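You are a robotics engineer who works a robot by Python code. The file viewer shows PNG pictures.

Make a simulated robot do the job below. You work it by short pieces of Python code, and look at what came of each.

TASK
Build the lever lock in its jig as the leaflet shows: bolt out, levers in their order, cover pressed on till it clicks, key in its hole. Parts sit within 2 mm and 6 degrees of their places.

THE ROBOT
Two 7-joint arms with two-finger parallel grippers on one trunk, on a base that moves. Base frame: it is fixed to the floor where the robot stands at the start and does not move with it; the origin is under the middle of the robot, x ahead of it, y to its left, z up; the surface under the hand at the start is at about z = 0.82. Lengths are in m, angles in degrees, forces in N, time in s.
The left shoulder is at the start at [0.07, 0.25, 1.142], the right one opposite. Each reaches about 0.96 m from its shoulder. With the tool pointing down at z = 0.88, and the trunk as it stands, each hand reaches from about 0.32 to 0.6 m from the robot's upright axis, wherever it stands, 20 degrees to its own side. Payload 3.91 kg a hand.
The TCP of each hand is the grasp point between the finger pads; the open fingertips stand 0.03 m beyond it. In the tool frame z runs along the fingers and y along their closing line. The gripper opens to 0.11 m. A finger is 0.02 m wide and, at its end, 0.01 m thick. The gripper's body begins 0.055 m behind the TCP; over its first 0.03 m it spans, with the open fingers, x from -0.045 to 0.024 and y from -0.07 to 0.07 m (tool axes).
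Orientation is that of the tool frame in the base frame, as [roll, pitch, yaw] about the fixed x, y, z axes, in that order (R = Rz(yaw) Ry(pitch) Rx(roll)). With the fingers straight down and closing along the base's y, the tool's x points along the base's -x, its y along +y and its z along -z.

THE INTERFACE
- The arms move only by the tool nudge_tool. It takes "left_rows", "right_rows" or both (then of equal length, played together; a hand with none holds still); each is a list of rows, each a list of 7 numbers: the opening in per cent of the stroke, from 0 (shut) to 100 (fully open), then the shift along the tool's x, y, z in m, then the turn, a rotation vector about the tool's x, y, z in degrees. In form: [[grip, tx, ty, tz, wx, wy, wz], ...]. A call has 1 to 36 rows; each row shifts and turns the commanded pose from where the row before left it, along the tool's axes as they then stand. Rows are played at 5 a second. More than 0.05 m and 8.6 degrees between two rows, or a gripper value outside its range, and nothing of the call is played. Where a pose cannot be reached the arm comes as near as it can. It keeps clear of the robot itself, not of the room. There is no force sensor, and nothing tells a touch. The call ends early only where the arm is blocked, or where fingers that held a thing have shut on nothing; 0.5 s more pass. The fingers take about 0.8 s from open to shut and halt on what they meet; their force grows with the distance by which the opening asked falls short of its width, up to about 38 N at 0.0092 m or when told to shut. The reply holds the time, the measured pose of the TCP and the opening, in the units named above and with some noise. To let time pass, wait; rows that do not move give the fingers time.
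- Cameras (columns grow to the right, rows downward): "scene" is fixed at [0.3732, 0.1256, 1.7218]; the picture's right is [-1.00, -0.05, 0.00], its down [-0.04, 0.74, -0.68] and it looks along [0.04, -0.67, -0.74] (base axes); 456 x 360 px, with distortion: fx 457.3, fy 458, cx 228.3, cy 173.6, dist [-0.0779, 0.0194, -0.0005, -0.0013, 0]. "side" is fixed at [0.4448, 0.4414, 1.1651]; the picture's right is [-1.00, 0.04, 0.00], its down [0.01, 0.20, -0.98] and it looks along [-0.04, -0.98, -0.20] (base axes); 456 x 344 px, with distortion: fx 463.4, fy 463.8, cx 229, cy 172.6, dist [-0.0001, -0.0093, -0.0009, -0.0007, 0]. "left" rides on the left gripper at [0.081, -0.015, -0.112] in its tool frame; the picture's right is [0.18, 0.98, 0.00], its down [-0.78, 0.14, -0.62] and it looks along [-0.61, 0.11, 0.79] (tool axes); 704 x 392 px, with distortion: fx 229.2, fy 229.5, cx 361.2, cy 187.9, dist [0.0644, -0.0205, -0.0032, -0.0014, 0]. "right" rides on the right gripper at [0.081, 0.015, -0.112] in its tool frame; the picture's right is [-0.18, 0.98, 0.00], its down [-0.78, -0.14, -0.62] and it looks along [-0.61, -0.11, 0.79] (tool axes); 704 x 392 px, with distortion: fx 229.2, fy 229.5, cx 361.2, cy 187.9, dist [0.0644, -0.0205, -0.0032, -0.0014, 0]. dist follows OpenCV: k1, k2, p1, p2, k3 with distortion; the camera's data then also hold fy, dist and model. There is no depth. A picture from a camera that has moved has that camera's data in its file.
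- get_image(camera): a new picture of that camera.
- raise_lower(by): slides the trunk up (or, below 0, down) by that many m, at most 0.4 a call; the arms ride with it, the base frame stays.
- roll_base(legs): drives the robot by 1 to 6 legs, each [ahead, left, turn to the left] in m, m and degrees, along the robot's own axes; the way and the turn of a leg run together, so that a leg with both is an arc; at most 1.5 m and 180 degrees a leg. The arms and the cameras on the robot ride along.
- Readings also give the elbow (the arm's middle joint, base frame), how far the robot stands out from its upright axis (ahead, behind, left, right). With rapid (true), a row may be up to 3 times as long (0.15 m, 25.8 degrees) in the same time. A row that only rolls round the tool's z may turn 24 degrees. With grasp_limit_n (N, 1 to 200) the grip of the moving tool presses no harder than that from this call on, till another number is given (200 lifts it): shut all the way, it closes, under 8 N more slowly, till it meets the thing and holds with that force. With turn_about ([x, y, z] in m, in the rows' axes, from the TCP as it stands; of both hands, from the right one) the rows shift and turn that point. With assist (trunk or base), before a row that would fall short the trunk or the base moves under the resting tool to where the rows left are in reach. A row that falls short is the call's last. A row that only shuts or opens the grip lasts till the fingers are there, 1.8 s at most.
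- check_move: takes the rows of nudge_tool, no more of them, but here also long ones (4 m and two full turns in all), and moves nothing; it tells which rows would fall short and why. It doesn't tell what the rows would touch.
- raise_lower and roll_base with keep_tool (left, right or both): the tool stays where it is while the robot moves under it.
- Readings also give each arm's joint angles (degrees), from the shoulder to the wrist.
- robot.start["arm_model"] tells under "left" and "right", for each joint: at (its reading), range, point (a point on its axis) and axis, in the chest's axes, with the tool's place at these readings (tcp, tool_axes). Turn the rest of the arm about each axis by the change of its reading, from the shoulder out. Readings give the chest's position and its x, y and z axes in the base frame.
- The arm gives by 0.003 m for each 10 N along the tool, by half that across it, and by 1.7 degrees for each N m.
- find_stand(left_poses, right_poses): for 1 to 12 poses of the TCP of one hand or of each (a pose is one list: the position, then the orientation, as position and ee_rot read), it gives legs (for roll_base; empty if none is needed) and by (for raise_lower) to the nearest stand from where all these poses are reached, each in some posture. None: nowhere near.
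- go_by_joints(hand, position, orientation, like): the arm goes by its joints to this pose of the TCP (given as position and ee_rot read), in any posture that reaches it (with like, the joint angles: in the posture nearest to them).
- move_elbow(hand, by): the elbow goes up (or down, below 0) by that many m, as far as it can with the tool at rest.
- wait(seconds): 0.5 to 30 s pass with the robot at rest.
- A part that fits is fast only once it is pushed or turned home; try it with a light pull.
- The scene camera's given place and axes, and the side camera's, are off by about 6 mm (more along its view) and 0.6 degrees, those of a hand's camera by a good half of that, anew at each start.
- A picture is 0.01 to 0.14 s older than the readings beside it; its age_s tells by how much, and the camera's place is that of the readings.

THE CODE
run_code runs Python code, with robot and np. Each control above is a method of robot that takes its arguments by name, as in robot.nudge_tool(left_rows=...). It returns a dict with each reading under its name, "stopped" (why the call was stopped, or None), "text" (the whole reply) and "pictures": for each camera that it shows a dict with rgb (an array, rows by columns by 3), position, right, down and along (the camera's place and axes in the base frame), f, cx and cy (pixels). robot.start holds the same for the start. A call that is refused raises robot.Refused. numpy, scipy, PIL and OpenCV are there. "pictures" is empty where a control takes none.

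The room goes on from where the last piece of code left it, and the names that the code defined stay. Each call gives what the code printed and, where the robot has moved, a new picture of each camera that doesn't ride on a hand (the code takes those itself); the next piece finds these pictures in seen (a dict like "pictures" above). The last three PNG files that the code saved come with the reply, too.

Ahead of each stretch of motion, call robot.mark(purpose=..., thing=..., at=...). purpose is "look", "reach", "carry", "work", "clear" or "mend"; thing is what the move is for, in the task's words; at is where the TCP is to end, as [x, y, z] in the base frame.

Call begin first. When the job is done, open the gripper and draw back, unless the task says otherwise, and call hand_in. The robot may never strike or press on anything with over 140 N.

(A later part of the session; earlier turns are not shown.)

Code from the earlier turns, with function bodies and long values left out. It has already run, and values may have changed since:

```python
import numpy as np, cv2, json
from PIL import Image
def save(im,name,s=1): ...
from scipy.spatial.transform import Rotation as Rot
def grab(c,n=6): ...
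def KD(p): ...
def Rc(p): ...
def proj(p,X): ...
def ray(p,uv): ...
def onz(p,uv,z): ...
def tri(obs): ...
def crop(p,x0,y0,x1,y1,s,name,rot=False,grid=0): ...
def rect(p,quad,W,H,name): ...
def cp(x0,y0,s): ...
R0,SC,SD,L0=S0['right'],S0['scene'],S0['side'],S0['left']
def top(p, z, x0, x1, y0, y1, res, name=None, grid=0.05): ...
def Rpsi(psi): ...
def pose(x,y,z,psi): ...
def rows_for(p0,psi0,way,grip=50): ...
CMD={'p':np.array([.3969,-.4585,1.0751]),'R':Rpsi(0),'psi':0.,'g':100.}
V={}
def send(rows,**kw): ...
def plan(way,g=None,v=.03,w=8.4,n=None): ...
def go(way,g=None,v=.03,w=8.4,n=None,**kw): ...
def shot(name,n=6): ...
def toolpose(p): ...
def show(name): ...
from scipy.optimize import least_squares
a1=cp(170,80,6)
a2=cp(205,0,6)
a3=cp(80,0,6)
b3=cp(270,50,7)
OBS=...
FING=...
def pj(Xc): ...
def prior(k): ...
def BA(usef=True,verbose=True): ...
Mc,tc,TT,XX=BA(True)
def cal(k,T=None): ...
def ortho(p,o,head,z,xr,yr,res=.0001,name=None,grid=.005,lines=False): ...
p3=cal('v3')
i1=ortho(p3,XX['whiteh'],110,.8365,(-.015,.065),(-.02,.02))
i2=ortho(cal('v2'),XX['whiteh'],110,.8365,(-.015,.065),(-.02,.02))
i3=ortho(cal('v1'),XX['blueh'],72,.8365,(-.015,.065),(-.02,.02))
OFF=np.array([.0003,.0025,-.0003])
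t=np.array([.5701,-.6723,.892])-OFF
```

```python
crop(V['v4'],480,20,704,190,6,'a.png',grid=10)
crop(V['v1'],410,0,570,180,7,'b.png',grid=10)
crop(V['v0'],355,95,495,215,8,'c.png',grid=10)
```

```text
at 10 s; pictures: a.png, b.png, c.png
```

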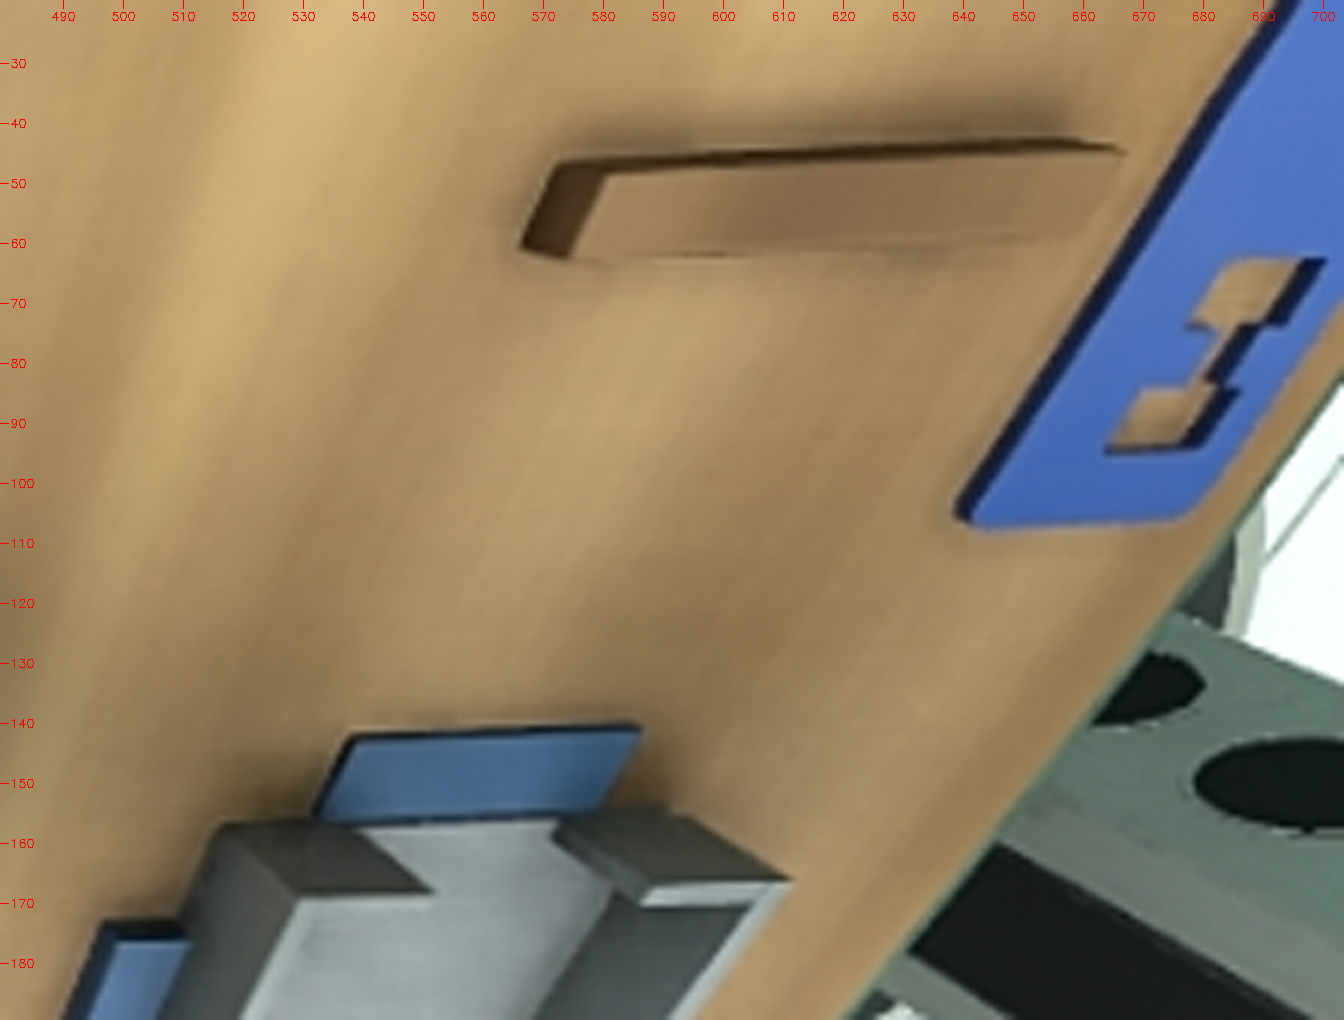

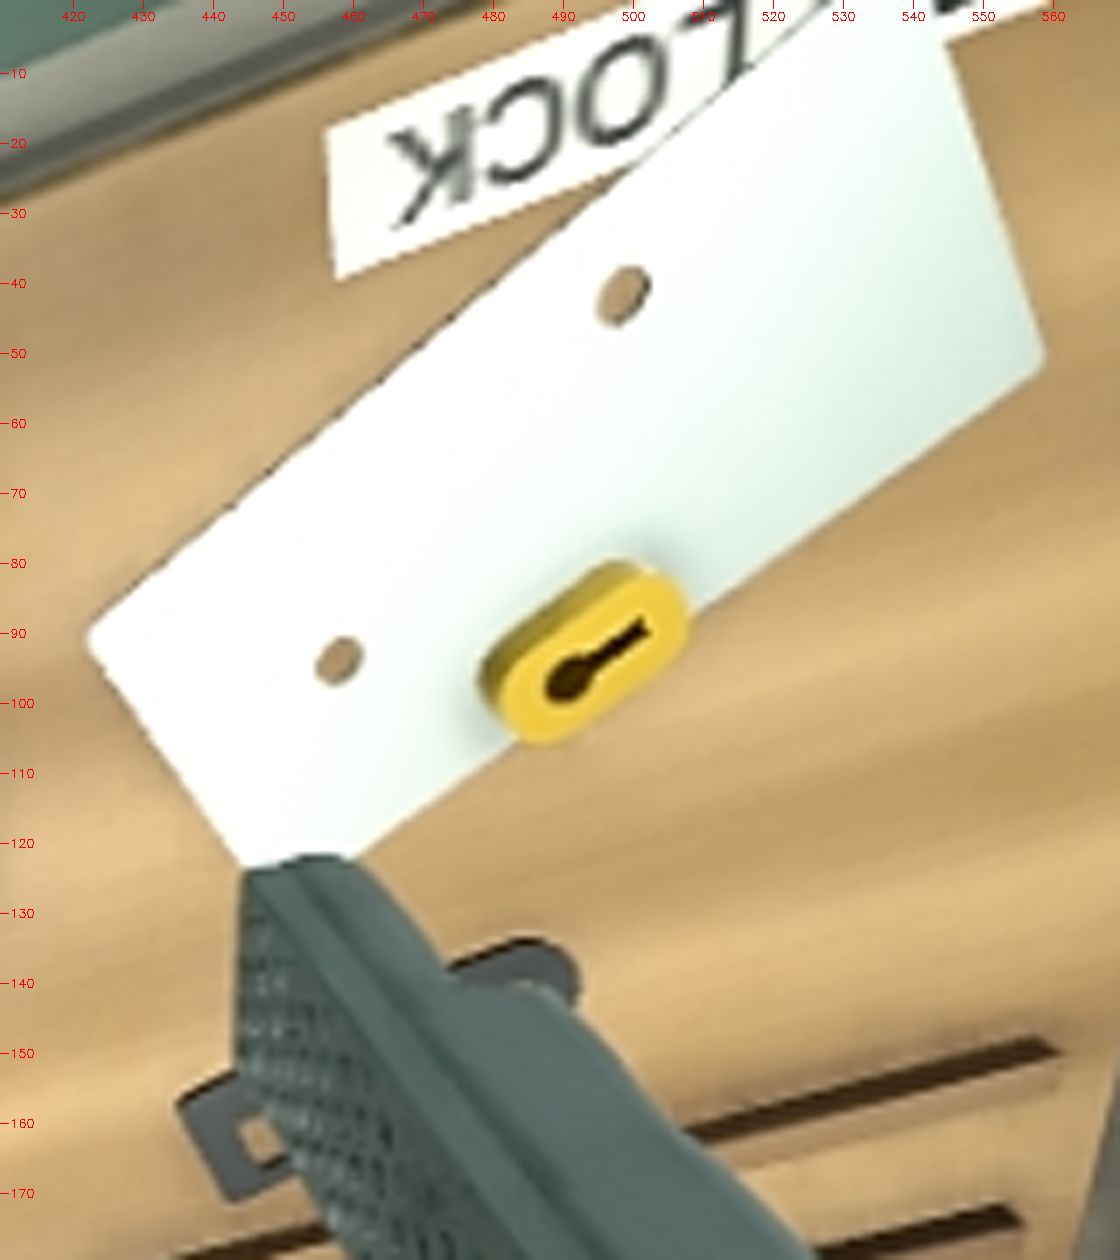

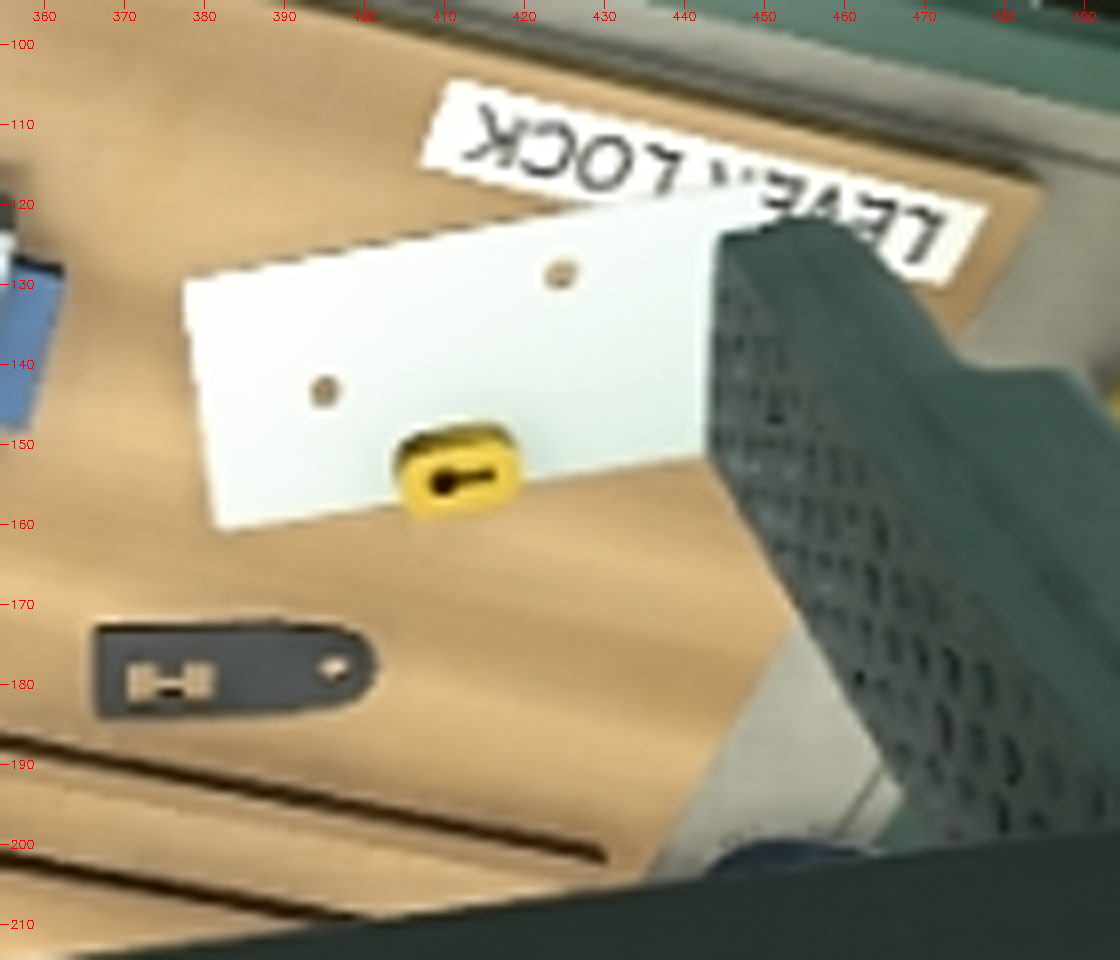

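```python
a4=cp(480,20,6);b4=cp(270,0,6);b1=cp(410,0,7);c0=cp(355,95,8)
for n,uv in {'c3':a4(298,898),'c4':a4(793,880),'n2':a4(438,893),'n1':a4(651,886),'jb':a4(357,741),'jf':a4(643,730),'r1':a4(519,249),'whiteh':b4(940,981)}.items(): OBS[n]['v4']=uv
OBS['hL']={'v3':b3(512,234),'v4':b4(626,872)};OBS['hR']={'v3':b3(699,186),'v4':b4(442,903)}
OBS['hL2']={'v3':b3(570,470),'v4':b4(586,630)};OBS['hR2']={'v3':b3(747,428),'v4':b4(384,673)}
OBS['stump']={'v3':b3(699,634),'v4':b4(423,378)}
OBS['covP']={'v0':c0(325,391),'v1':b1(339,661)};OBS['covQ']={'v0':c0(561,274),'v1':b1(624,296)}
OBS['lab1']={'v0':c0(449,78),'v1':b1(324,130)};OBS['lab2']={'v0':c0(418,165),'v1':b1(336,280)}
OBS['kh']={'v0':c0(444,482),'v1':b1(568,680)}
OBS['bg1']={'v3':a3(318,706),'v4':a4(1201,449),'v2':a2(148,848)}
OBS['bg2']={'v3':a3(411,824),'v4':a4(1329,257),'v2':a2(123,942),'v1':a1(330,228)}
FING+=[((1,1,.0378),b4(702,805)),((1,-1,.0378),b4(352,866)),((-1,-1,.0378),b4(397,1005))]
Mc,tc,TT,XX=BA(True)
def intool(uv,z):
    d=ray(dict(R0,right=Mc[0],down=Mc[1],along=Mc[2]),uv); return tc+d*((z-tc[2])/d[:,2])[:,None]
t4,R4=TT['v4']
for n in['hL','hR','hL2','hR2','stump']: print(n,(R4.T@(XX[n]-t4)*1e3).round(1))
p4=cal('v4')
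ortho(p4,t4,75,.837,(-.09,.01),(-.02,.02),name='a.png');
```

```text
cost 30.68145317144803 110 mount dt [-5.64 -0.23  2.15] [0.53 0.33 0.94] rot [-0.19  0.01  0.09] [0.13 0.11 0.11] [0.03   0.0096 0.0007]
v0 -cam [-0.7 -0.5  0.1] -meas [-0.3  1.3 -1. ] -cmd [-0.3  1.3 -1. ] [ 0.03  0.03 -0.  ]
v1 -cam [-1.1  0.4  0.8] -meas [ 0.6 -1.  -1.2] -cmd [-0.9  2.1 -0.3] [ 0.01  0.   -0.03]
v2 -cam [ 1.4 -0.1 -0. ] -meas [-0.6 -1.1 -0.1] -cmd [-1.6  2.3 -0.5] [-0.   -0.04  0.05]
v3 -cam [ 0.2  0.8 -0.3] -meas [0.1 0.7 0.2] -cmd [ 0.3  2.8 -0.3] [ 0.01  0.06 -0.08]
v4 -cam [-0.5 -0.5  1.4] -meas [ 0.9 -0.   0.3] -cmd [-1.7  1.5 -0.3] [-0.01 -0.01  0.03]
c1 [ 0.4533 -0.4736  0.8531] [[0.3, -0.2], [-0.1, 0.2]]
c2 [ 0.5054 -0.4968  0.8531] [[-0.0, 0.4], [-0.1, -0.0], [-0.1, -0.1]]
c3 [ 0.4614 -0.599   0.853 ] [[-0.3, 0.4], [-0.4, -0.1], [0.0, -0.0], [0.1, -0.1], [0.1, 0.2]]
c4 [ 0.4084 -0.5761  0.8531] [[0.1, 0.3], [-0.2, -0.2], [-0.4, -0.1], [0.4, -0.2], [-0.1, 0.0]]
pivot [ 0.4689 -0.509   0.8577] [[-0.1, -0.1], [0.2, 0.0], [-0.0, 0.0]]
post [ 0.4655 -0.5599  0.8566] [[0.1, -0.2], [0.3, 0.0], [-0.1, 0.2]]
blueh [ 0.3508 -0.6517  0.8365] [[-0.0, 0.1], [0.3, 0.0], [-0.2, 0.1], [-0.0, 0.1]]
whiteh [ 0.5285 -0.6268  0.8365] [[0.3, -0.3], [0.3, -0.0], [0.1, 0.2], [0.1, -0.1]]
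greenh [ 0.4839 -0.7887  0.8365] [[-0.0, 0.0], [-0.0, -0.0]]
jb [ 0.446 -0.606  0.836] [[0.0, -0.4], [-0.1, 0.3], [-0.1, -0.1], [0.0, 0.0], [-0.1, 0.1]]
jf [ 0.4139 -0.592   0.8356] [[0.0, -0.2], [0.1, 0.3], [0.0, 0.2], [-0.2, -0.3], [-0.0, -0.3]]
r1 [ 0.4306 -0.6601  0.8347] [[0.0, -0.4], [0.2, 0.0], [0.2, 0.1], [0.1, 0.1]]
r2 [ 0.3969 -0.7367  0.8355] [[0.1, 0.2], [-0.2, -0.1], [0.0, -0.0]]
n1 [ 0.4234 -0.5826  0.853 ] [[-0.0, 0.1], [0.2, 0.1], [-0.3, -0.0], [0.0, -0.1]]
n2 [ 0.4463 -0.5924  0.8531] [[-0.2, -0.5], [-0.2, 0.1], [0.4, -0.1], [-0.0, 0.2]]
hL [ 0.5595 -0.6672  0.8488] [[-0.0, 0.0], [-0.0, -0.0]]
hR [ 0.5818 -0.6732  0.8488] [[-0.1, -0.0], [-0.0, -0.0]]
hL2 [ 0.5517 -0.6956  0.8489] [[0.3, -0.0], [0.2, 0.0]]
hR2 [ 0.5742 -0.7012  0.8491] [[-0.6, -0.0], [-0.4, -0.0]]
stump [ 0.5562 -0.7241  0.8498] [[0.0, 0.0], [0.0, 0.0]]
covP [ 0.502  -0.4185  0.8392] [[-0.0, -0.0], [0.0, 0.0]]
covQ [ 0.4872 -0.3701  0.8358] [[0.0, 0.0], [-0.0, -0.0]]
lab1 [ 0.4451 -0.3903  0.8347] [[-0.1, -0.0], [0.0, 0.0]]
lab2 [ 0.4596 -0.3969  0.837 ] [[0.1, 0.0], [-0.0, -0.0]]
kh [ 0.5253 -0.396   0.8429] [[-0.1, -0.1], [0.1, 0.1]]
bg1 [ 0.3618 -0.6048  0.8365] [[0.0, 0.5], [0.1, 0.1], [0.3, -0.4]]
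bg2 [ 0.354  -0.6232  0.8361] [[-1.0, 0.0], [-0.1, -0.3], [0.3, 0.0], [-0.0, 0.1]]
[[0.2, 0.3], [0.4, -0.1], [-0.1, -0.2], [0.1, -0.1], [-0.4, 0.1], [0.1, 0.1], [0.0, -0.3], [-0.3, 0.6]]
hL [-3.5  9.8 43.2]
hR [ -3.6 -13.3  43.2]
hL2 [25.9  9.9 43. ]
hR2 [ 25.4 -13.3  42.8]
stump [52.2 -2.  42.1]
at 10 s; pictures: a.png
```

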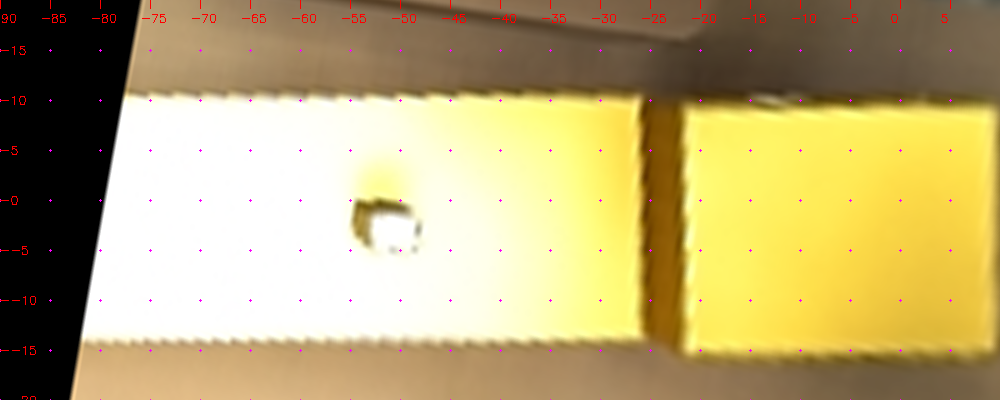

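```python
def rel(dx=0,dy=0,dz=0,dpsi=0):
    """mm in tool axes -> waypoint"""
    q=CMD['p']+CMD['R']@np.array([dx,dy,dz])/1e3; return (*q,CMD['psi']+dpsi)
rows=plan([rel(-1.7,-1.7,10),rel(-1.7,-1.7,25.5)],v=.012)+[[0,0,0,0,0,0,0]]
r=send(rows); shot('v5'); show('v5')
crop(V['v5'],270,0,510,200,6,'b.png',grid=10)
```

```text
t 12.0 stopped None cmd [ 0.5719 -0.6736  0.8668] -285.0 meas [0.5704, -0.6694, 0.8667] [179.7, 0.0, -105.0] w 0.023 q7 81.1
v5 fromcam [ 0.5704 -0.6717  0.8658] [ 1.7973e+02  1.3000e-01 -1.0507e+02] meas [0.5704, -0.6694, 0.8667] [179.7, 0.0, -105.0] mount [ 0.0835  0.0146 -0.1109]
at 12 s; pictures: scene, side, b.png
```

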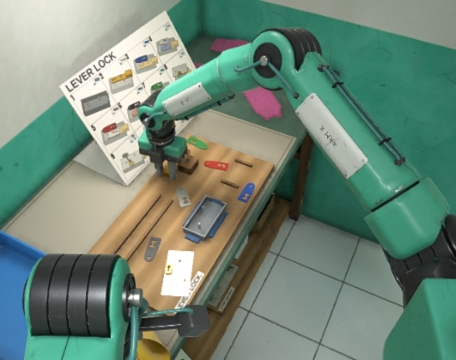

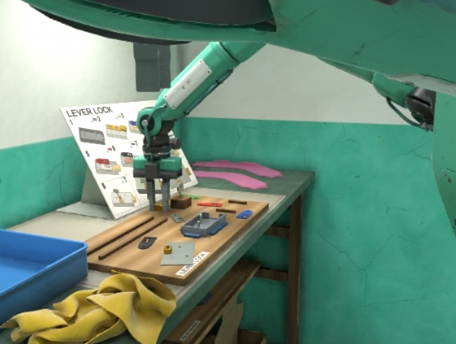

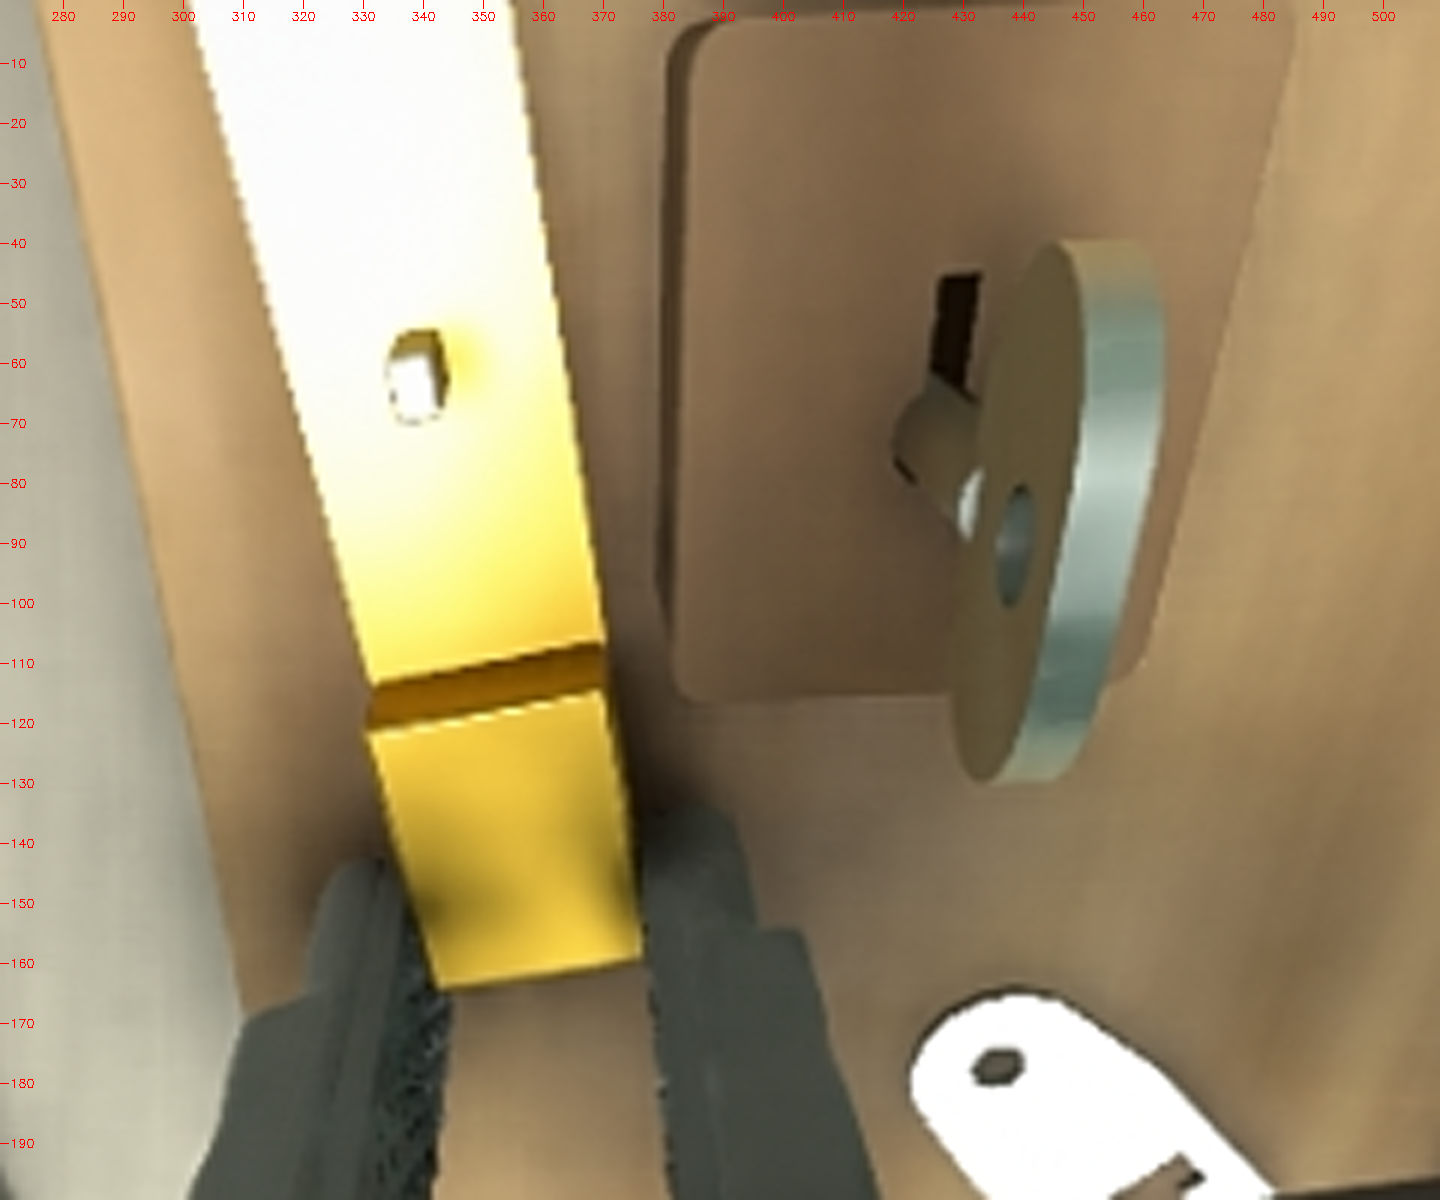

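```python
for n,(X,Y),z in [('hL',(642,955),17.6),('hR',(437,993),17.6),('hL2',(602,687),17.6),('hR2',(365,735),17.6),('st',(411,390),16.6)]: print(n,(intool(b4(X,Y),z/1e3)[0]*1e3).round(1))
LC=np.mean([XX[k] for k in('c1','c2','c3','c4')],0); d=(XX['c3']+XX['c4']-XX['c1']-XX['c2']); LH=np.degrees(np.arctan2(d[1],d[0]))
def L2W(x,y,z): h=np.radians(LH); return np.array([LC[0]+(x*np.cos(h)-y*np.sin(h))/1e3,LC[1]+(x*np.sin(h)+y*np.cos(h))/1e3,z])
def W2L(p): h=np.radians(LH); d=(np.array(p)-LC)*1e3; return np.array([d[0]*np.cos(h)+d[1]*np.sin(h),-d[0]*np.sin(h)+d[1]*np.cos(h),d[2]])
print(LC,LH,[(k,W2L(XX[k]).round(1)) for k in('c1','c2','c3','c4','n1','n2','pivot','post')])
OFF=np.array([-.001,.0022,-.0003])
t=L2W(69,0,.899)
robot.mark(purpose='carry',thing='bolt',at=L2W(69,0,.869).round(4).tolist())
t=t-OFF; p=CMD['p']
rows=plan([(p[0],p[1],.895,-285),(p[0]-.015,p[1]+.015,.93,-262),(t[0]+.02,t[1]-.01,.92,-138),(*t,LH)],v=.015)
print(len(rows)); r=send(rows); shot('v6'); show('v6')
crop(V['v6'],230,0,470,200,6,'b.png',grid=10)
```

```text
hL [-0.2 11.  17.6]
hR [ -1.  -11.6  17.6]
hL2 [28.8 11.2 17.6]
hR2 [ 28.2 -11.8  17.6]
st [55.5 -0.3 16.6]
[ 0.45713386 -0.53639344  0.85307069] -113.47803483584246 [('c1', array([-56.1, -28.5,  -0. ])), ('c2', array([-55.5,  28.5,  -0. ])), ('c3', array([55.7, 28.9, -0. ])), ('c4', array([ 55.9, -28.9,   0. ])), ('n1', array([ 55.8, -12.5,  -0. ])), ('n2', array([55.7, 12.4,  0. ])), ('pivot', array([-29.8,  -0.1,   4.6])), ('post', array([18.2, 17. ,  3.5]))]
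24
t 17.3 stopped None cmd [ 0.4306 -0.6019  0.8993] -113.48 meas [0.43, -0.5987, 0.8996] [-179.8, 0.1, 66.6] w 0.023 q7 -58.0
v6 fromcam [ 0.4293 -0.5986  0.8983] [-179.79    0.19   66.66] meas [0.43, -0.5987, 0.8996] [-179.8, 0.1, 66.6] mount [ 0.081   0.0143 -0.1106]
at 17 s; pictures: scene, side, b.png
```

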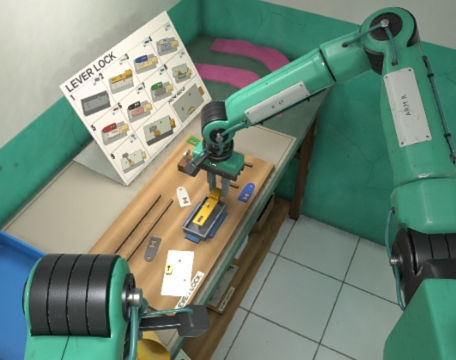

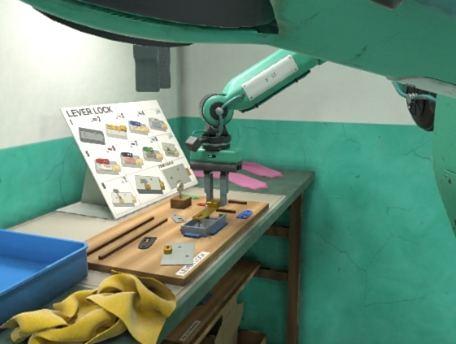

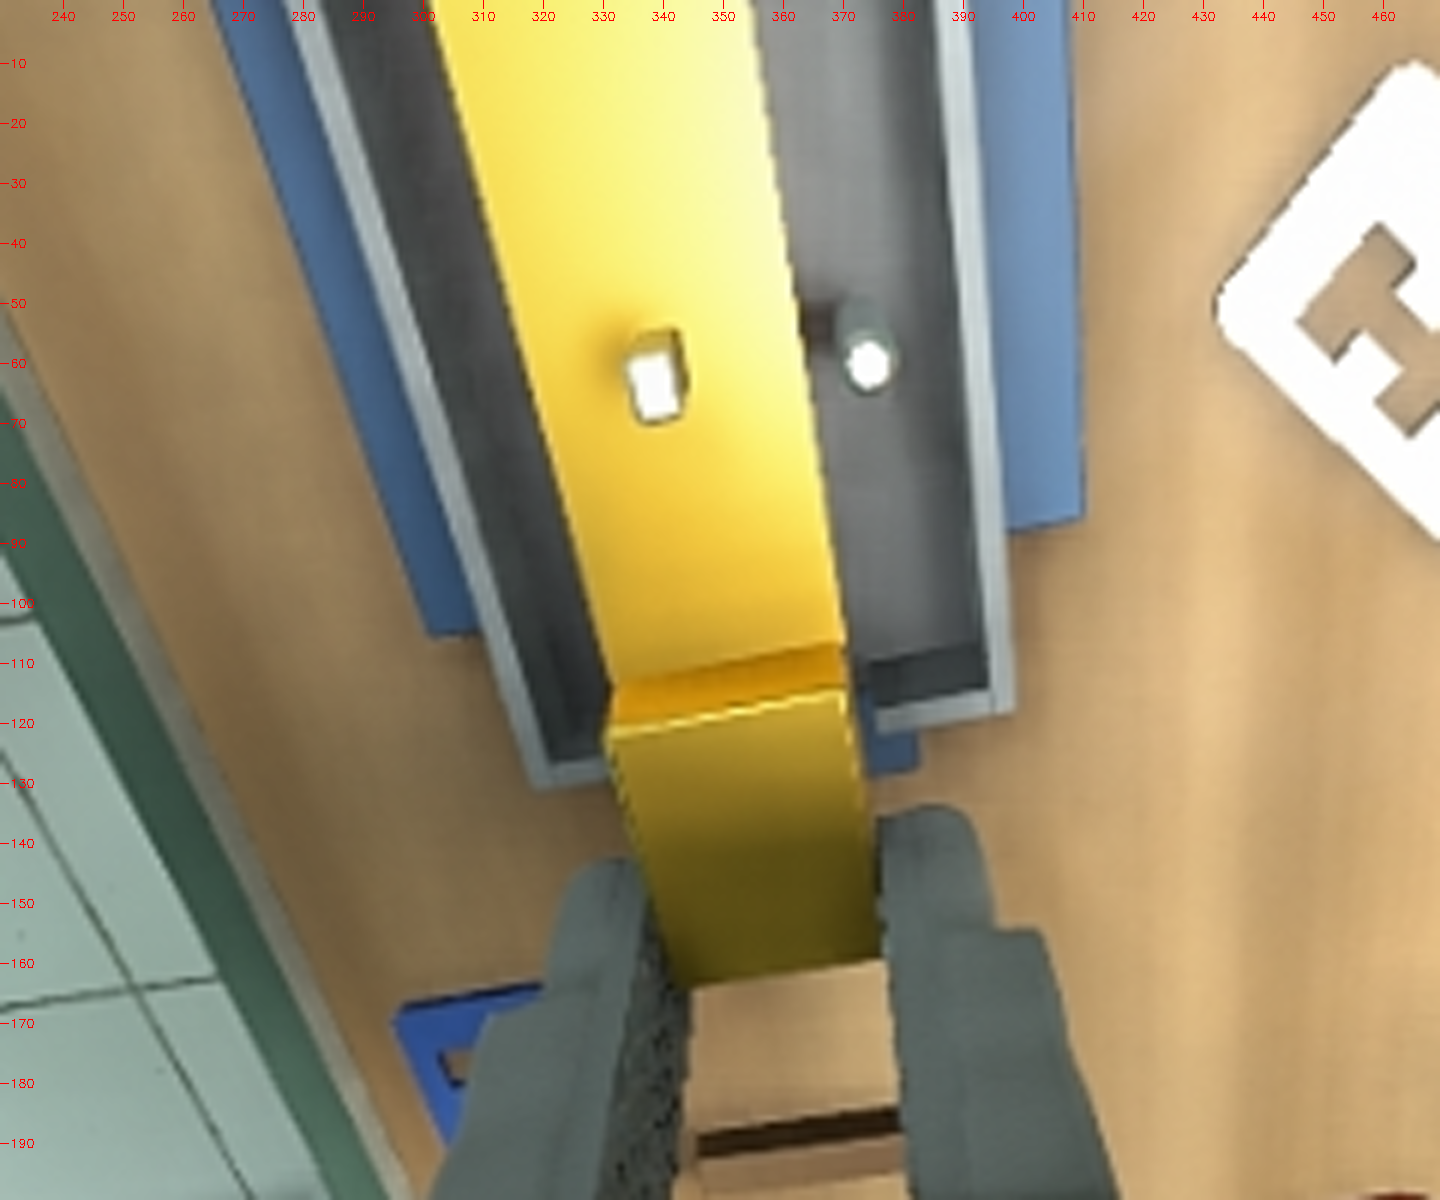

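```python
from scipy.ndimage import map_coordinates, gaussian_filter1d
def pt(X): return pj((np.atleast_2d(X)-tc)@Mc.T)      # tool frame -> px
def handmask(w,extra=[]):
    m=np.zeros((392,704),np.uint8)
    cv2.fillPoly(m,[np.int32([[150,290],[185,230],[525,188],[550,188],[590,245],[704,330],[704,392],[80,392]])],1)
    for s in(-1,1):
        for (z0,z1,th) in[(.005,.0305,.011),(-.06,.005,.017)]:
            B=[[x,s*y,z] for x in(-.0103,.0103) for y in(w/2,w/2+th) for z in(z0,z1)]
            cv2.fillConvexPoly(m,cv2.convexHull(np.int32(pt(B).round())),1)
    for B in extra: cv2.fillConvexPoly(m,cv2.convexHull(np.int32(pt(B).round())),1)
    return cv2.dilate(m,np.ones((5,5),np.uint8))
def box(x0,x1,y0,y1,z0,z1): return np.array([[x,y,z] for x in np.linspace(x0,x1,4) for y in(y0,y1) for z in(z0,z1)])/1e3
def sample(segs,step=1.5):
    P=[];D=[]
    for A,B in segs:
        A=np.array(A,float);B=np.array(B,float);L=np.linalg.norm(B-A);n=max(1,int((L-1.6)/step)+1)
        for s in (np.linspace(.8,L-.8,n) if n>1 else [L/2]): P.append(A+(B-A)*s/L);D.append((B-A)/L)
    return np.array(P),np.array(D)
def circ(cx,cy,z,r,n=16):
    an=np.arange(n)*2*np.pi/n; return np.c_[cx+r*np.cos(an),cy+r*np.sin(an),np.full(n,z)],np.c_[-np.sin(an),np.cos(an),np.zeros(n)]
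def edgefit(img,f,x0,sig,mask,ranges=(2.5,1.5,1.2),thr=7):
    """f(x)-> (points, points a bit along the edge) in tool frame"""
    I=img.astype(np.float32); I=I[...,None] if I.ndim==2 else I
    x=np.array(x0,float);x0=x.copy()
    for rg in ranges:
        A,B=f(x);u=pt(A);d=pt(B)-u;d/=np.linalg.norm(d,axis=1,keepdims=True);nr=np.c_[-d[:,1],d[:,0]]
        ok=(u[:,0]>3)&(u[:,0]<700)&(u[:,1]>2)&(u[:,1]<388);ui=np.clip(u.round().astype(int),0,[703,391]);ok&=mask[ui[:,1],ui[:,0]]==0
        s=np.arange(-rg-1.5,rg+1.51,.1);Q=u[:,None]+s[None,:,None]*nr[:,None]
        G=np.sqrt(sum(gaussian_filter1d(map_coordinates(I[...,c],[Q[...,1],Q[...,0]],order=1,mode='nearest'),5,axis=1,order=1,mode='nearest')**2 for c in range(I.shape[2])))*10
        G=G[:,15:-15];s=s[15:-15];j=G.argmax(1);ok&=(j>0)&(j<len(s)-1)&(G.max(1)>thr)
        e=u+s[j][:,None]*nr
        sol=least_squares(lambda x:np.r_[((pt(f(x)[0])-e)*nr).sum(1)[ok]/.3,(x-x0)/sig],x,loss='cauchy',f_scale=1.5);x=sol.x
    rs=sol.fun[:ok.sum()]*.3
    return x,dict(n=int(ok.sum()),mad=float(np.median(abs(rs)).round(2)),sd=np.sqrt(np.diag(np.linalg.pinv(sol.jac.T@sol.jac))).round(2)),pt(f(x)[0])[ok]
HL,HW,TW=55.8,28.8,2.4
def rimsegs(HL,HW,TW):
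    S=[]
    for l,w in[(HL,HW),(HL-TW,HW-TW)]:
        S+=[((-l,-w,0),(l,-w,0)),((-l,w,0),(l,w,0)),((-l,-w,0),(-l,w,0)),((l,-w,0),(l,-12.5,0)),((l,12.5,0),(l,w,0))]
    return S
def Rz(a): return Rot.from_euler('z',a,degrees=True).as_matrix()
def loc(k,extra=[],x0=None,ranges=(1.8,1.3,1.0),T0=None):
    t0,R_=T0 or prior(k); P,D=sample(rimsegs(HL,HW,TW))
    W=LC+P@Rz(LH).T/1e3;W2=W+D@Rz(LH).T/1e4
    def T(x): return t0+x[:3]/1e3,Rot.from_rotvec(x[3:6],degrees=True).as_matrix()@R_
    def f(x): t,R=T(x); return (W-t)@R,(W2-t)@R
    x,info,uv=edgefit(V[k]['rgb'],f,np.zeros(6),np.array([1,1,1,.07,.07,.3]),handmask(V[k]['log']['right_width'],extra),ranges)
    TT[k]=T(x);t,R=TT[k];ps=np.degrees(np.arctan2(-R[1,0],-R[0,0]))
    print(k,'d',x.round(2),info,'TCP in lock',W2L(t).round(2),'yaw-LH',round((ps-LH+90)%180-90,2),'true-cmd',((t-V[k]['cmd']['p'])*1e3).round(2))
    return uv
def over(k,uvs,x0,y0,x1,y1,s,name):
    c=cv2.resize(V[k]['rgb'][y0:y1,x0:x1],None,fx=s,fy=s,interpolation=cv2.INTER_CUBIC)
    for uv,col in zip(uvs,[(255,0,0),(0,255,0),(255,0,255),(0,255,255),(255,128,0)]):
        for u,v in uv: cv2.circle(c,(int(round((u-x0+.5)*s-.5)),int(round((v-y0+.5)*s-.5))),1,col,-1)
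    Image.fromarray(c).save(name)
def T2L(k,X): t,R=TT[k]; return W2L(t+R@np.array(X)/1e3)
def L2px(k,P): t,R=TT[k]; return pt((LC+np.atleast_2d(P)@Rz(LH).T/1e3-t)@R)
BOLT=[box(-1,85,-12.5,12.5,29,33),box(-1,29,-12.5,12.5,17,33)]
uv=loc('v6',BOLT)
Pb,Db=sample([((31,-1,29.6),(78,-1,29.6)),((31,1,29.6),(78,1,29.6))])
def fb(x):
    P=Pb*[1,x[2],1];P=P@Rz(x[1]).T+[0,x[0],0];return P/1e3,(P+Db*.1)/1e3
xb,info,uvb=edgefit(V['v6']['rgb'],fb,[0,0,11.8],np.array([1,1,1]),handmask(.023));print(xb,info)
over('v6',[uv,uvb,L2px('v6',[W2L(XX['post'])])],230,0,470,200,6,'a.png')
for x in(14,100): print(x,T2L('v6',Rz(xb[1])@[x,0,32.5]+[0,xb[0],0]).round(2))
print('stump',T2L('v6',[55.5,-.3,16.6]))
```

```text
v6 d [-0.07  0.23  1.    0.02 -0.    0.13] {'n': 196, 'mad': 0.39, 'sd': array([0.1 , 0.13, 0.17, 0.07, 0.07, 0.08])} TCP in lock [67.88 -0.55 46.9 ] yaw-LH 0.26 true-cmd [-1.06  3.45  0.67]
[-2.27275449e-01 -6.91841333e-03  1.21068162e+01] {'n': 61, 'mad': 0.1, 'sd': array([0.1 , 0.1 , 0.02])}
14 [53.98 -0.97 14.35]
100 [-32.02  -1.37  14.08]
stump [12.43027055 -1.17062451 30.12381196]
at 17 s; pictures: a.png
```

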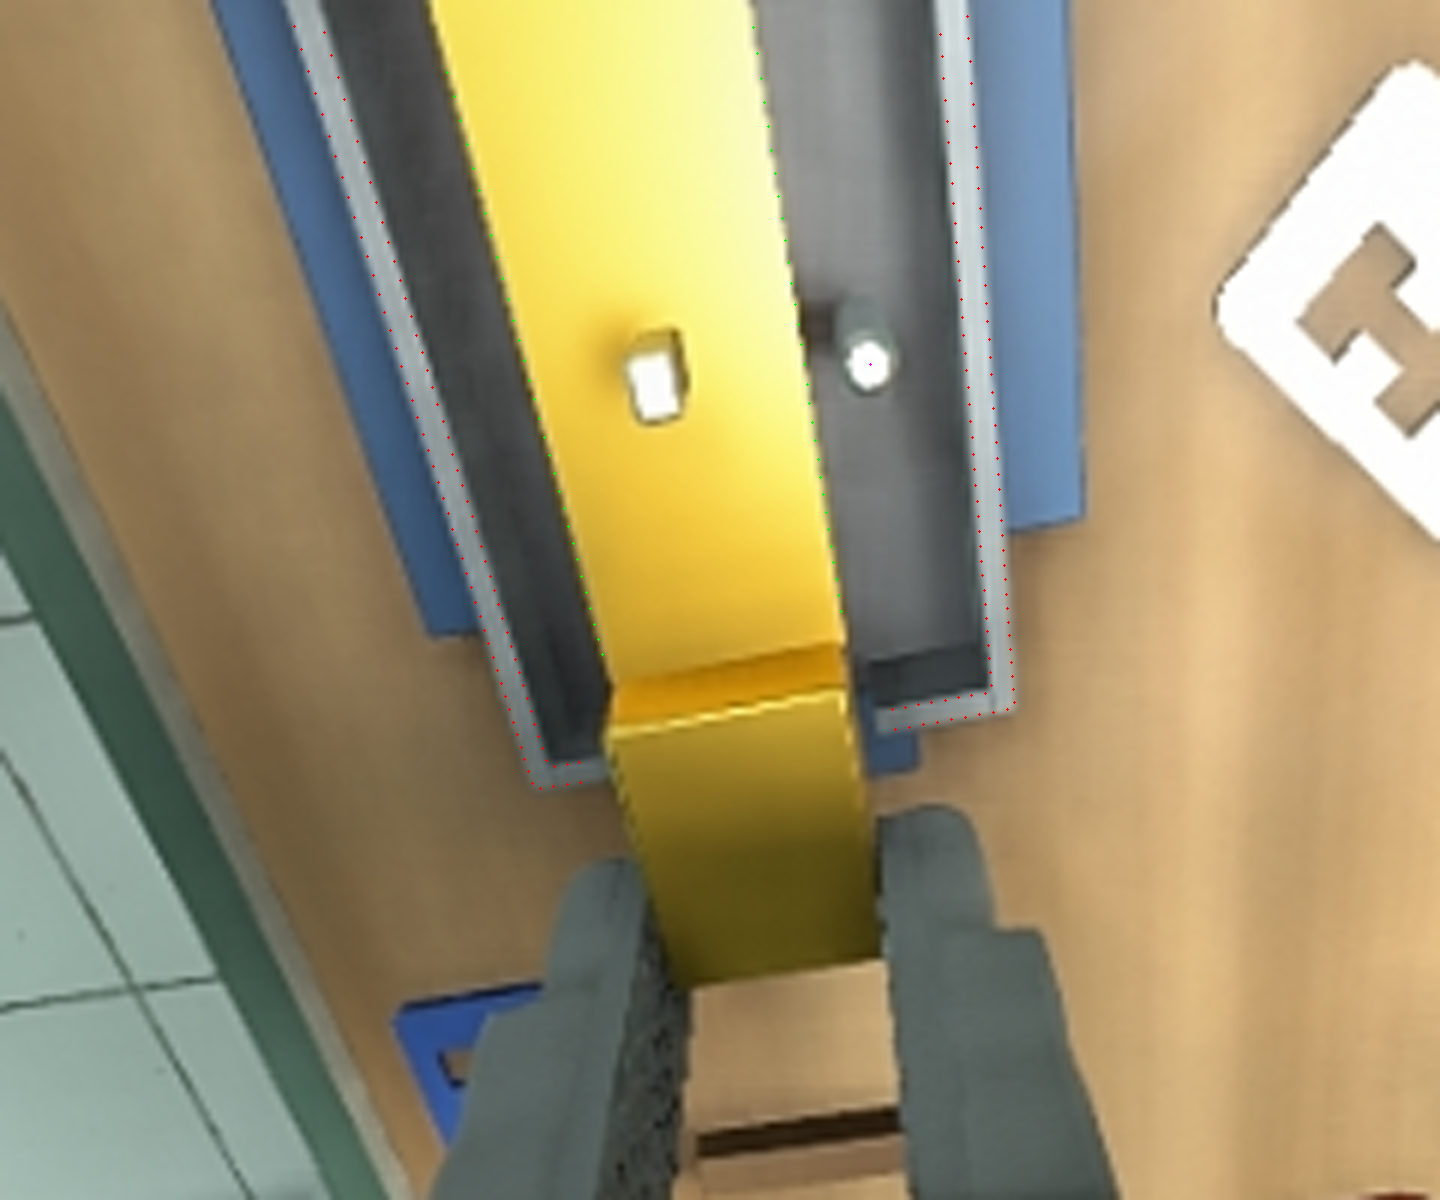

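```python
Pa,Da=sample(rimsegs(HL,HW,TW)); 
def rimP(hl,hw,tw):
    P=Pa.copy()
    for ax,h0,h in[(0,HL,hl),(1,HW,hw)]:
        m=abs(Da[:,ax])<.5; o=m&(abs(Pa[:,ax])>h0-1); i=m&~o
        P[o,ax]=np.sign(Pa[o,ax])*h;P[i,ax]=np.sign(Pa[i,ax])*(h-tw)
    return P
for k in['v0','v1','v2','v3','v6']:
    t,R=TT[k]
    def f(x):
        W=LC+(rimP(*x[3:6])+[x[0],x[1],0])@Rz(LH+x[2]).T/1e3; return (W-t)@R,(W+Da@Rz(LH).T/1e4-t)@R
    x,info,uv=edgefit(V[k]['rgb'],f,[0,0,0,56,29,3],np.array([1,1,1,.3,1,1]),handmask(V[k]['log']['right_width'],BOLT if k=='v6' else []),(1,.8,.8));print(k,x.round(2),info)
```

```text
v0 [ 2.000e-01  1.400e-01 -2.000e-02  5.612e+01  2.908e+01  3.140e+00] {'n': 399, 'mad': 0.1, 'sd': array([0.05, 0.03, 0.05, 0.05, 0.04, 0.05])}
v1 [ 1.100e-01 -1.700e-01 -1.000e-02  5.582e+01  2.890e+01  2.760e+00] {'n': 401, 'mad': 0.1, 'sd': array([0.04, 0.02, 0.04, 0.04, 0.03, 0.04])}
v2 [ 1.800e-01 -4.000e-02 -2.000e-02  5.571e+01  2.883e+01  2.840e+00] {'n': 331, 'mad': 0.1, 'sd': array([0.03, 0.01, 0.03, 0.03, 0.02, 0.02])}
v3 [-0.27  0.26 -0.23 55.98 28.87  2.94] {'n': 133, 'mad': 0.1, 'sd': array([0.29, 0.06, 0.09, 0.29, 0.04, 0.05])}
v6 [-2.000e-02  0.000e+00  1.000e-02  5.600e+01  2.897e+01  2.840e+00] {'n': 196, 'mad': 0.1, 'sd': array([0.29, 0.02, 0.04, 0.29, 0.02, 0.03])}
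at 17 s; pictures: none, as the robot has not moved
```

```python
np.set_printoptions(suppress=True,linewidth=160)
HL,HW,TW=55.85,28.87,2.85
def boltrep(k):
    uv=loc(k,BOLT); xb,info,uvb=edgefit(V[k]['rgb'],fb,[0,0,12.1],np.array([1,1,1]),handmask(.023));print(xb.round(2),info)
    print([T2L(k,Rz(xb[1])@[x,0,32.5]+[0,xb[0],0]).round(2) for x in(14,100)],'stump',T2L(k,[55.5,-.3,16.6]).round(2))
    over(k,[uv,uvb,L2px(k,[W2L(XX['post'])]),pt([.0555,-.0003,.0166])],230,0,470,200,6,'a.png')
boltrep('v6')
r=go([rel(-1,.9,7.3,-.27)],n=3); shot('v7'); boltrep('v7')
```

```text
v6 d [-0.2   0.13  0.37  0.02 -0.01  0.11] {'n': 195, 'mad': 0.1, 'sd': array([0.07, 0.1 , 0.11, 0.07, 0.07, 0.05])} TCP in lock [68.02 -0.63 46.27] yaw-LH 0.25 true-cmd [-1.19  3.35  0.04]
[-0.23 -0.   12.11] {'n': 61, 'mad': 0.11, 'sd': array([0.1 , 0.1 , 0.02])}
[array([54.12, -1.04, 13.73]), array([-31.88,  -1.42,  13.47])] stump [12.57 -1.24 29.5 ]
t 18.1 stopped None cmd [ 0.4311 -0.6032  0.892 ] -113.75 meas [0.4286, -0.5993, 0.8927] [-179.9, -0.1, 66.0] w 0.023 q7 -57.3
v7 d [ 0.17 -1.17  0.15  0.01 -0.    0.17] {'n': 194, 'mad': 0.1, 'sd': array([0.07, 0.08, 0.1 , 0.07, 0.07, 0.05])} TCP in lock [69.45 -0.02 38.7 ] yaw-LH -0.43 true-cmd [-1.62  3.07 -0.23]
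[-0.23 -0.   12.1 ] {'n': 61, 'mad': 0.1, 'sd': array([0.1 , 0.1 , 0.02])}
[array([55.42, -0.12,  6.21]), array([-30.57,   0.52,   6.27])] stump [13.93  0.11 22.14]
at 18 s; pictures: scene, side, a.png
```

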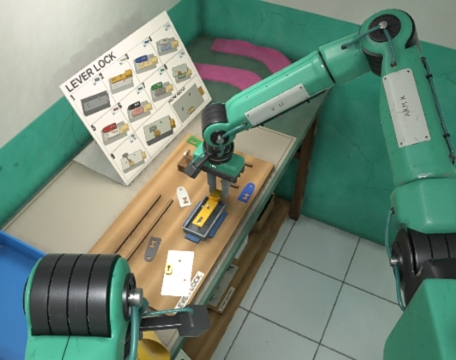

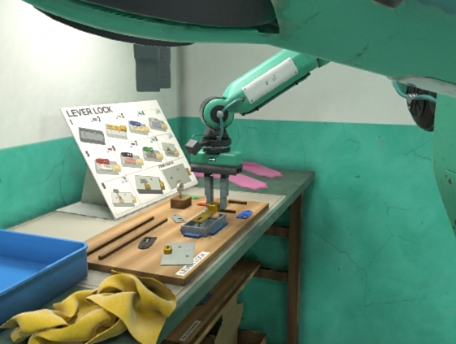

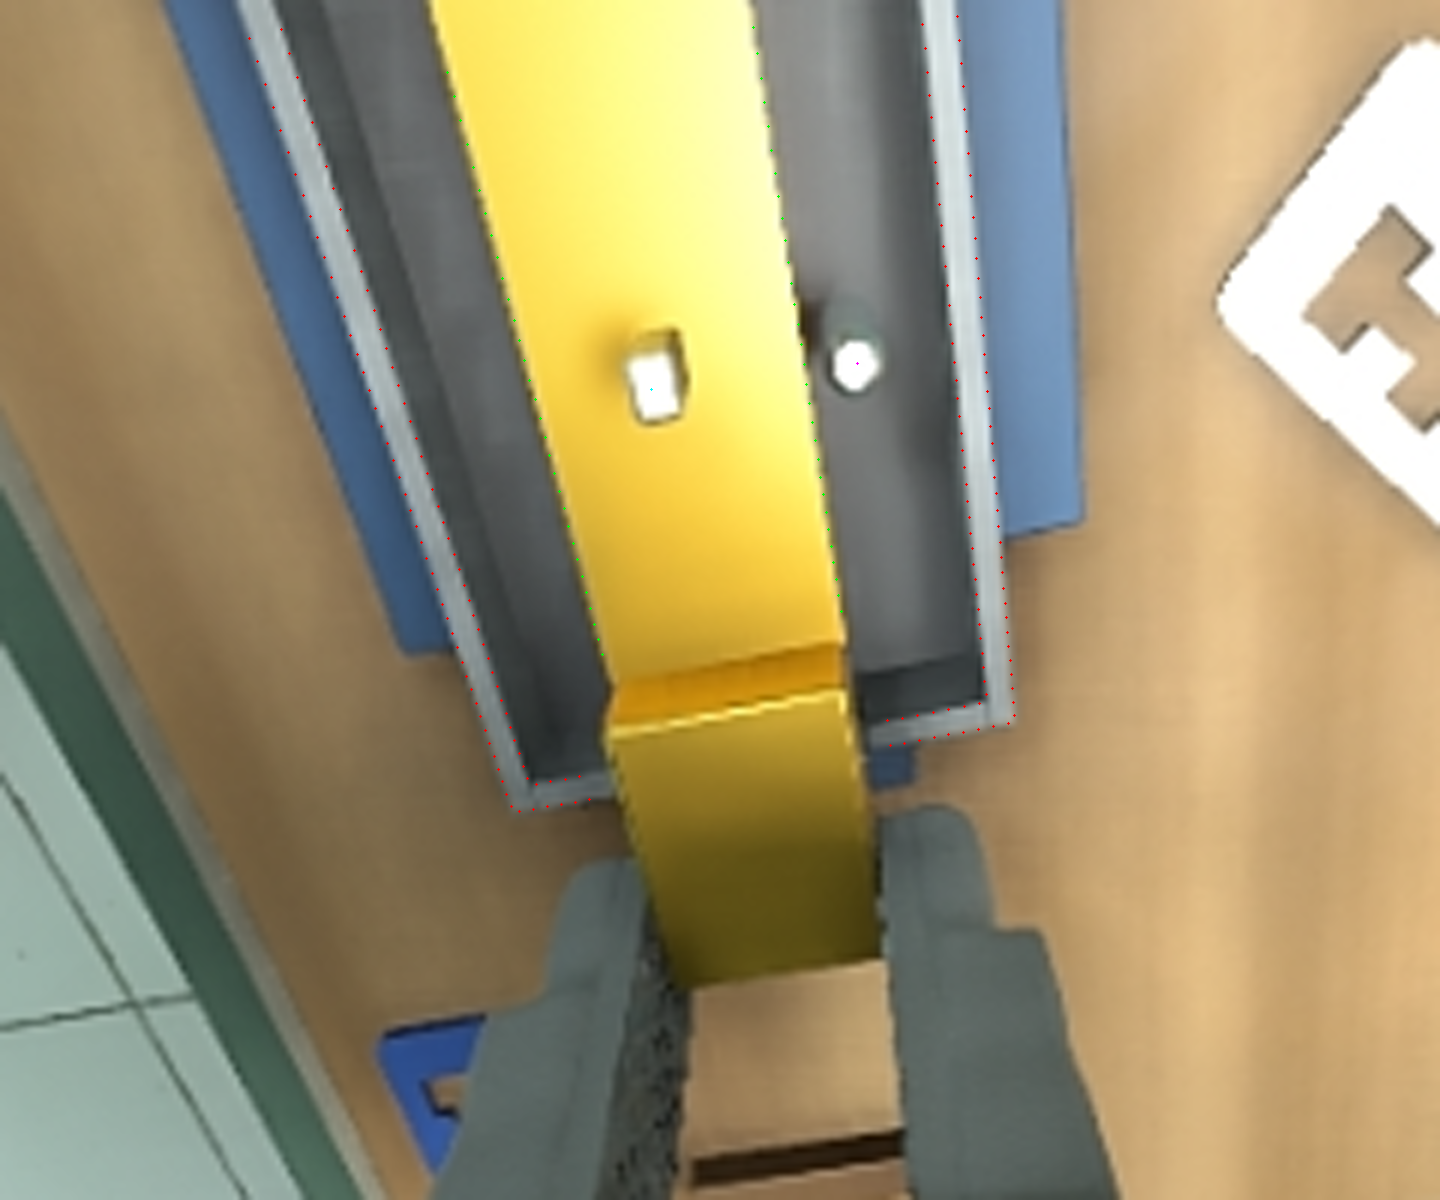

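```python
r=go([rel(.2,0.05,10.5,.15)],n=4); shot('v8'); boltrep('v8')
s=grab('scene');crop(s,170,170,250,250,10,'b.png')
```

```text
t 19.1 stopped None cmd [ 0.4312 -0.603   0.8815] -113.6 meas [0.4297, -0.5988, 0.8825] [180.0, -0.1, 66.0] w 0.023 q7 -56.8
v8 d [ 0.4  -1.04 -0.09  0.02 -0.02  0.19] {'n': 194, 'mad': 0.1, 'sd': array([0.06, 0.08, 0.1 , 0.07, 0.07, 0.04])} TCP in lock [69.01  0.06 28.39] yaw-LH -0.25 true-cmd [-1.51  3.28 -0.04]
[-0.23 -0.02 12.1 ] {'n': 61, 'mad': 0.1, 'sd': array([0.1 , 0.1 , 0.02])}
[array([54.98, -0.02, -4.1 ]), array([-31.02,   0.34,  -4.01])] stump [13.49  0.05 11.85]
at 19 s; pictures: scene, side, a.png, b.png
```

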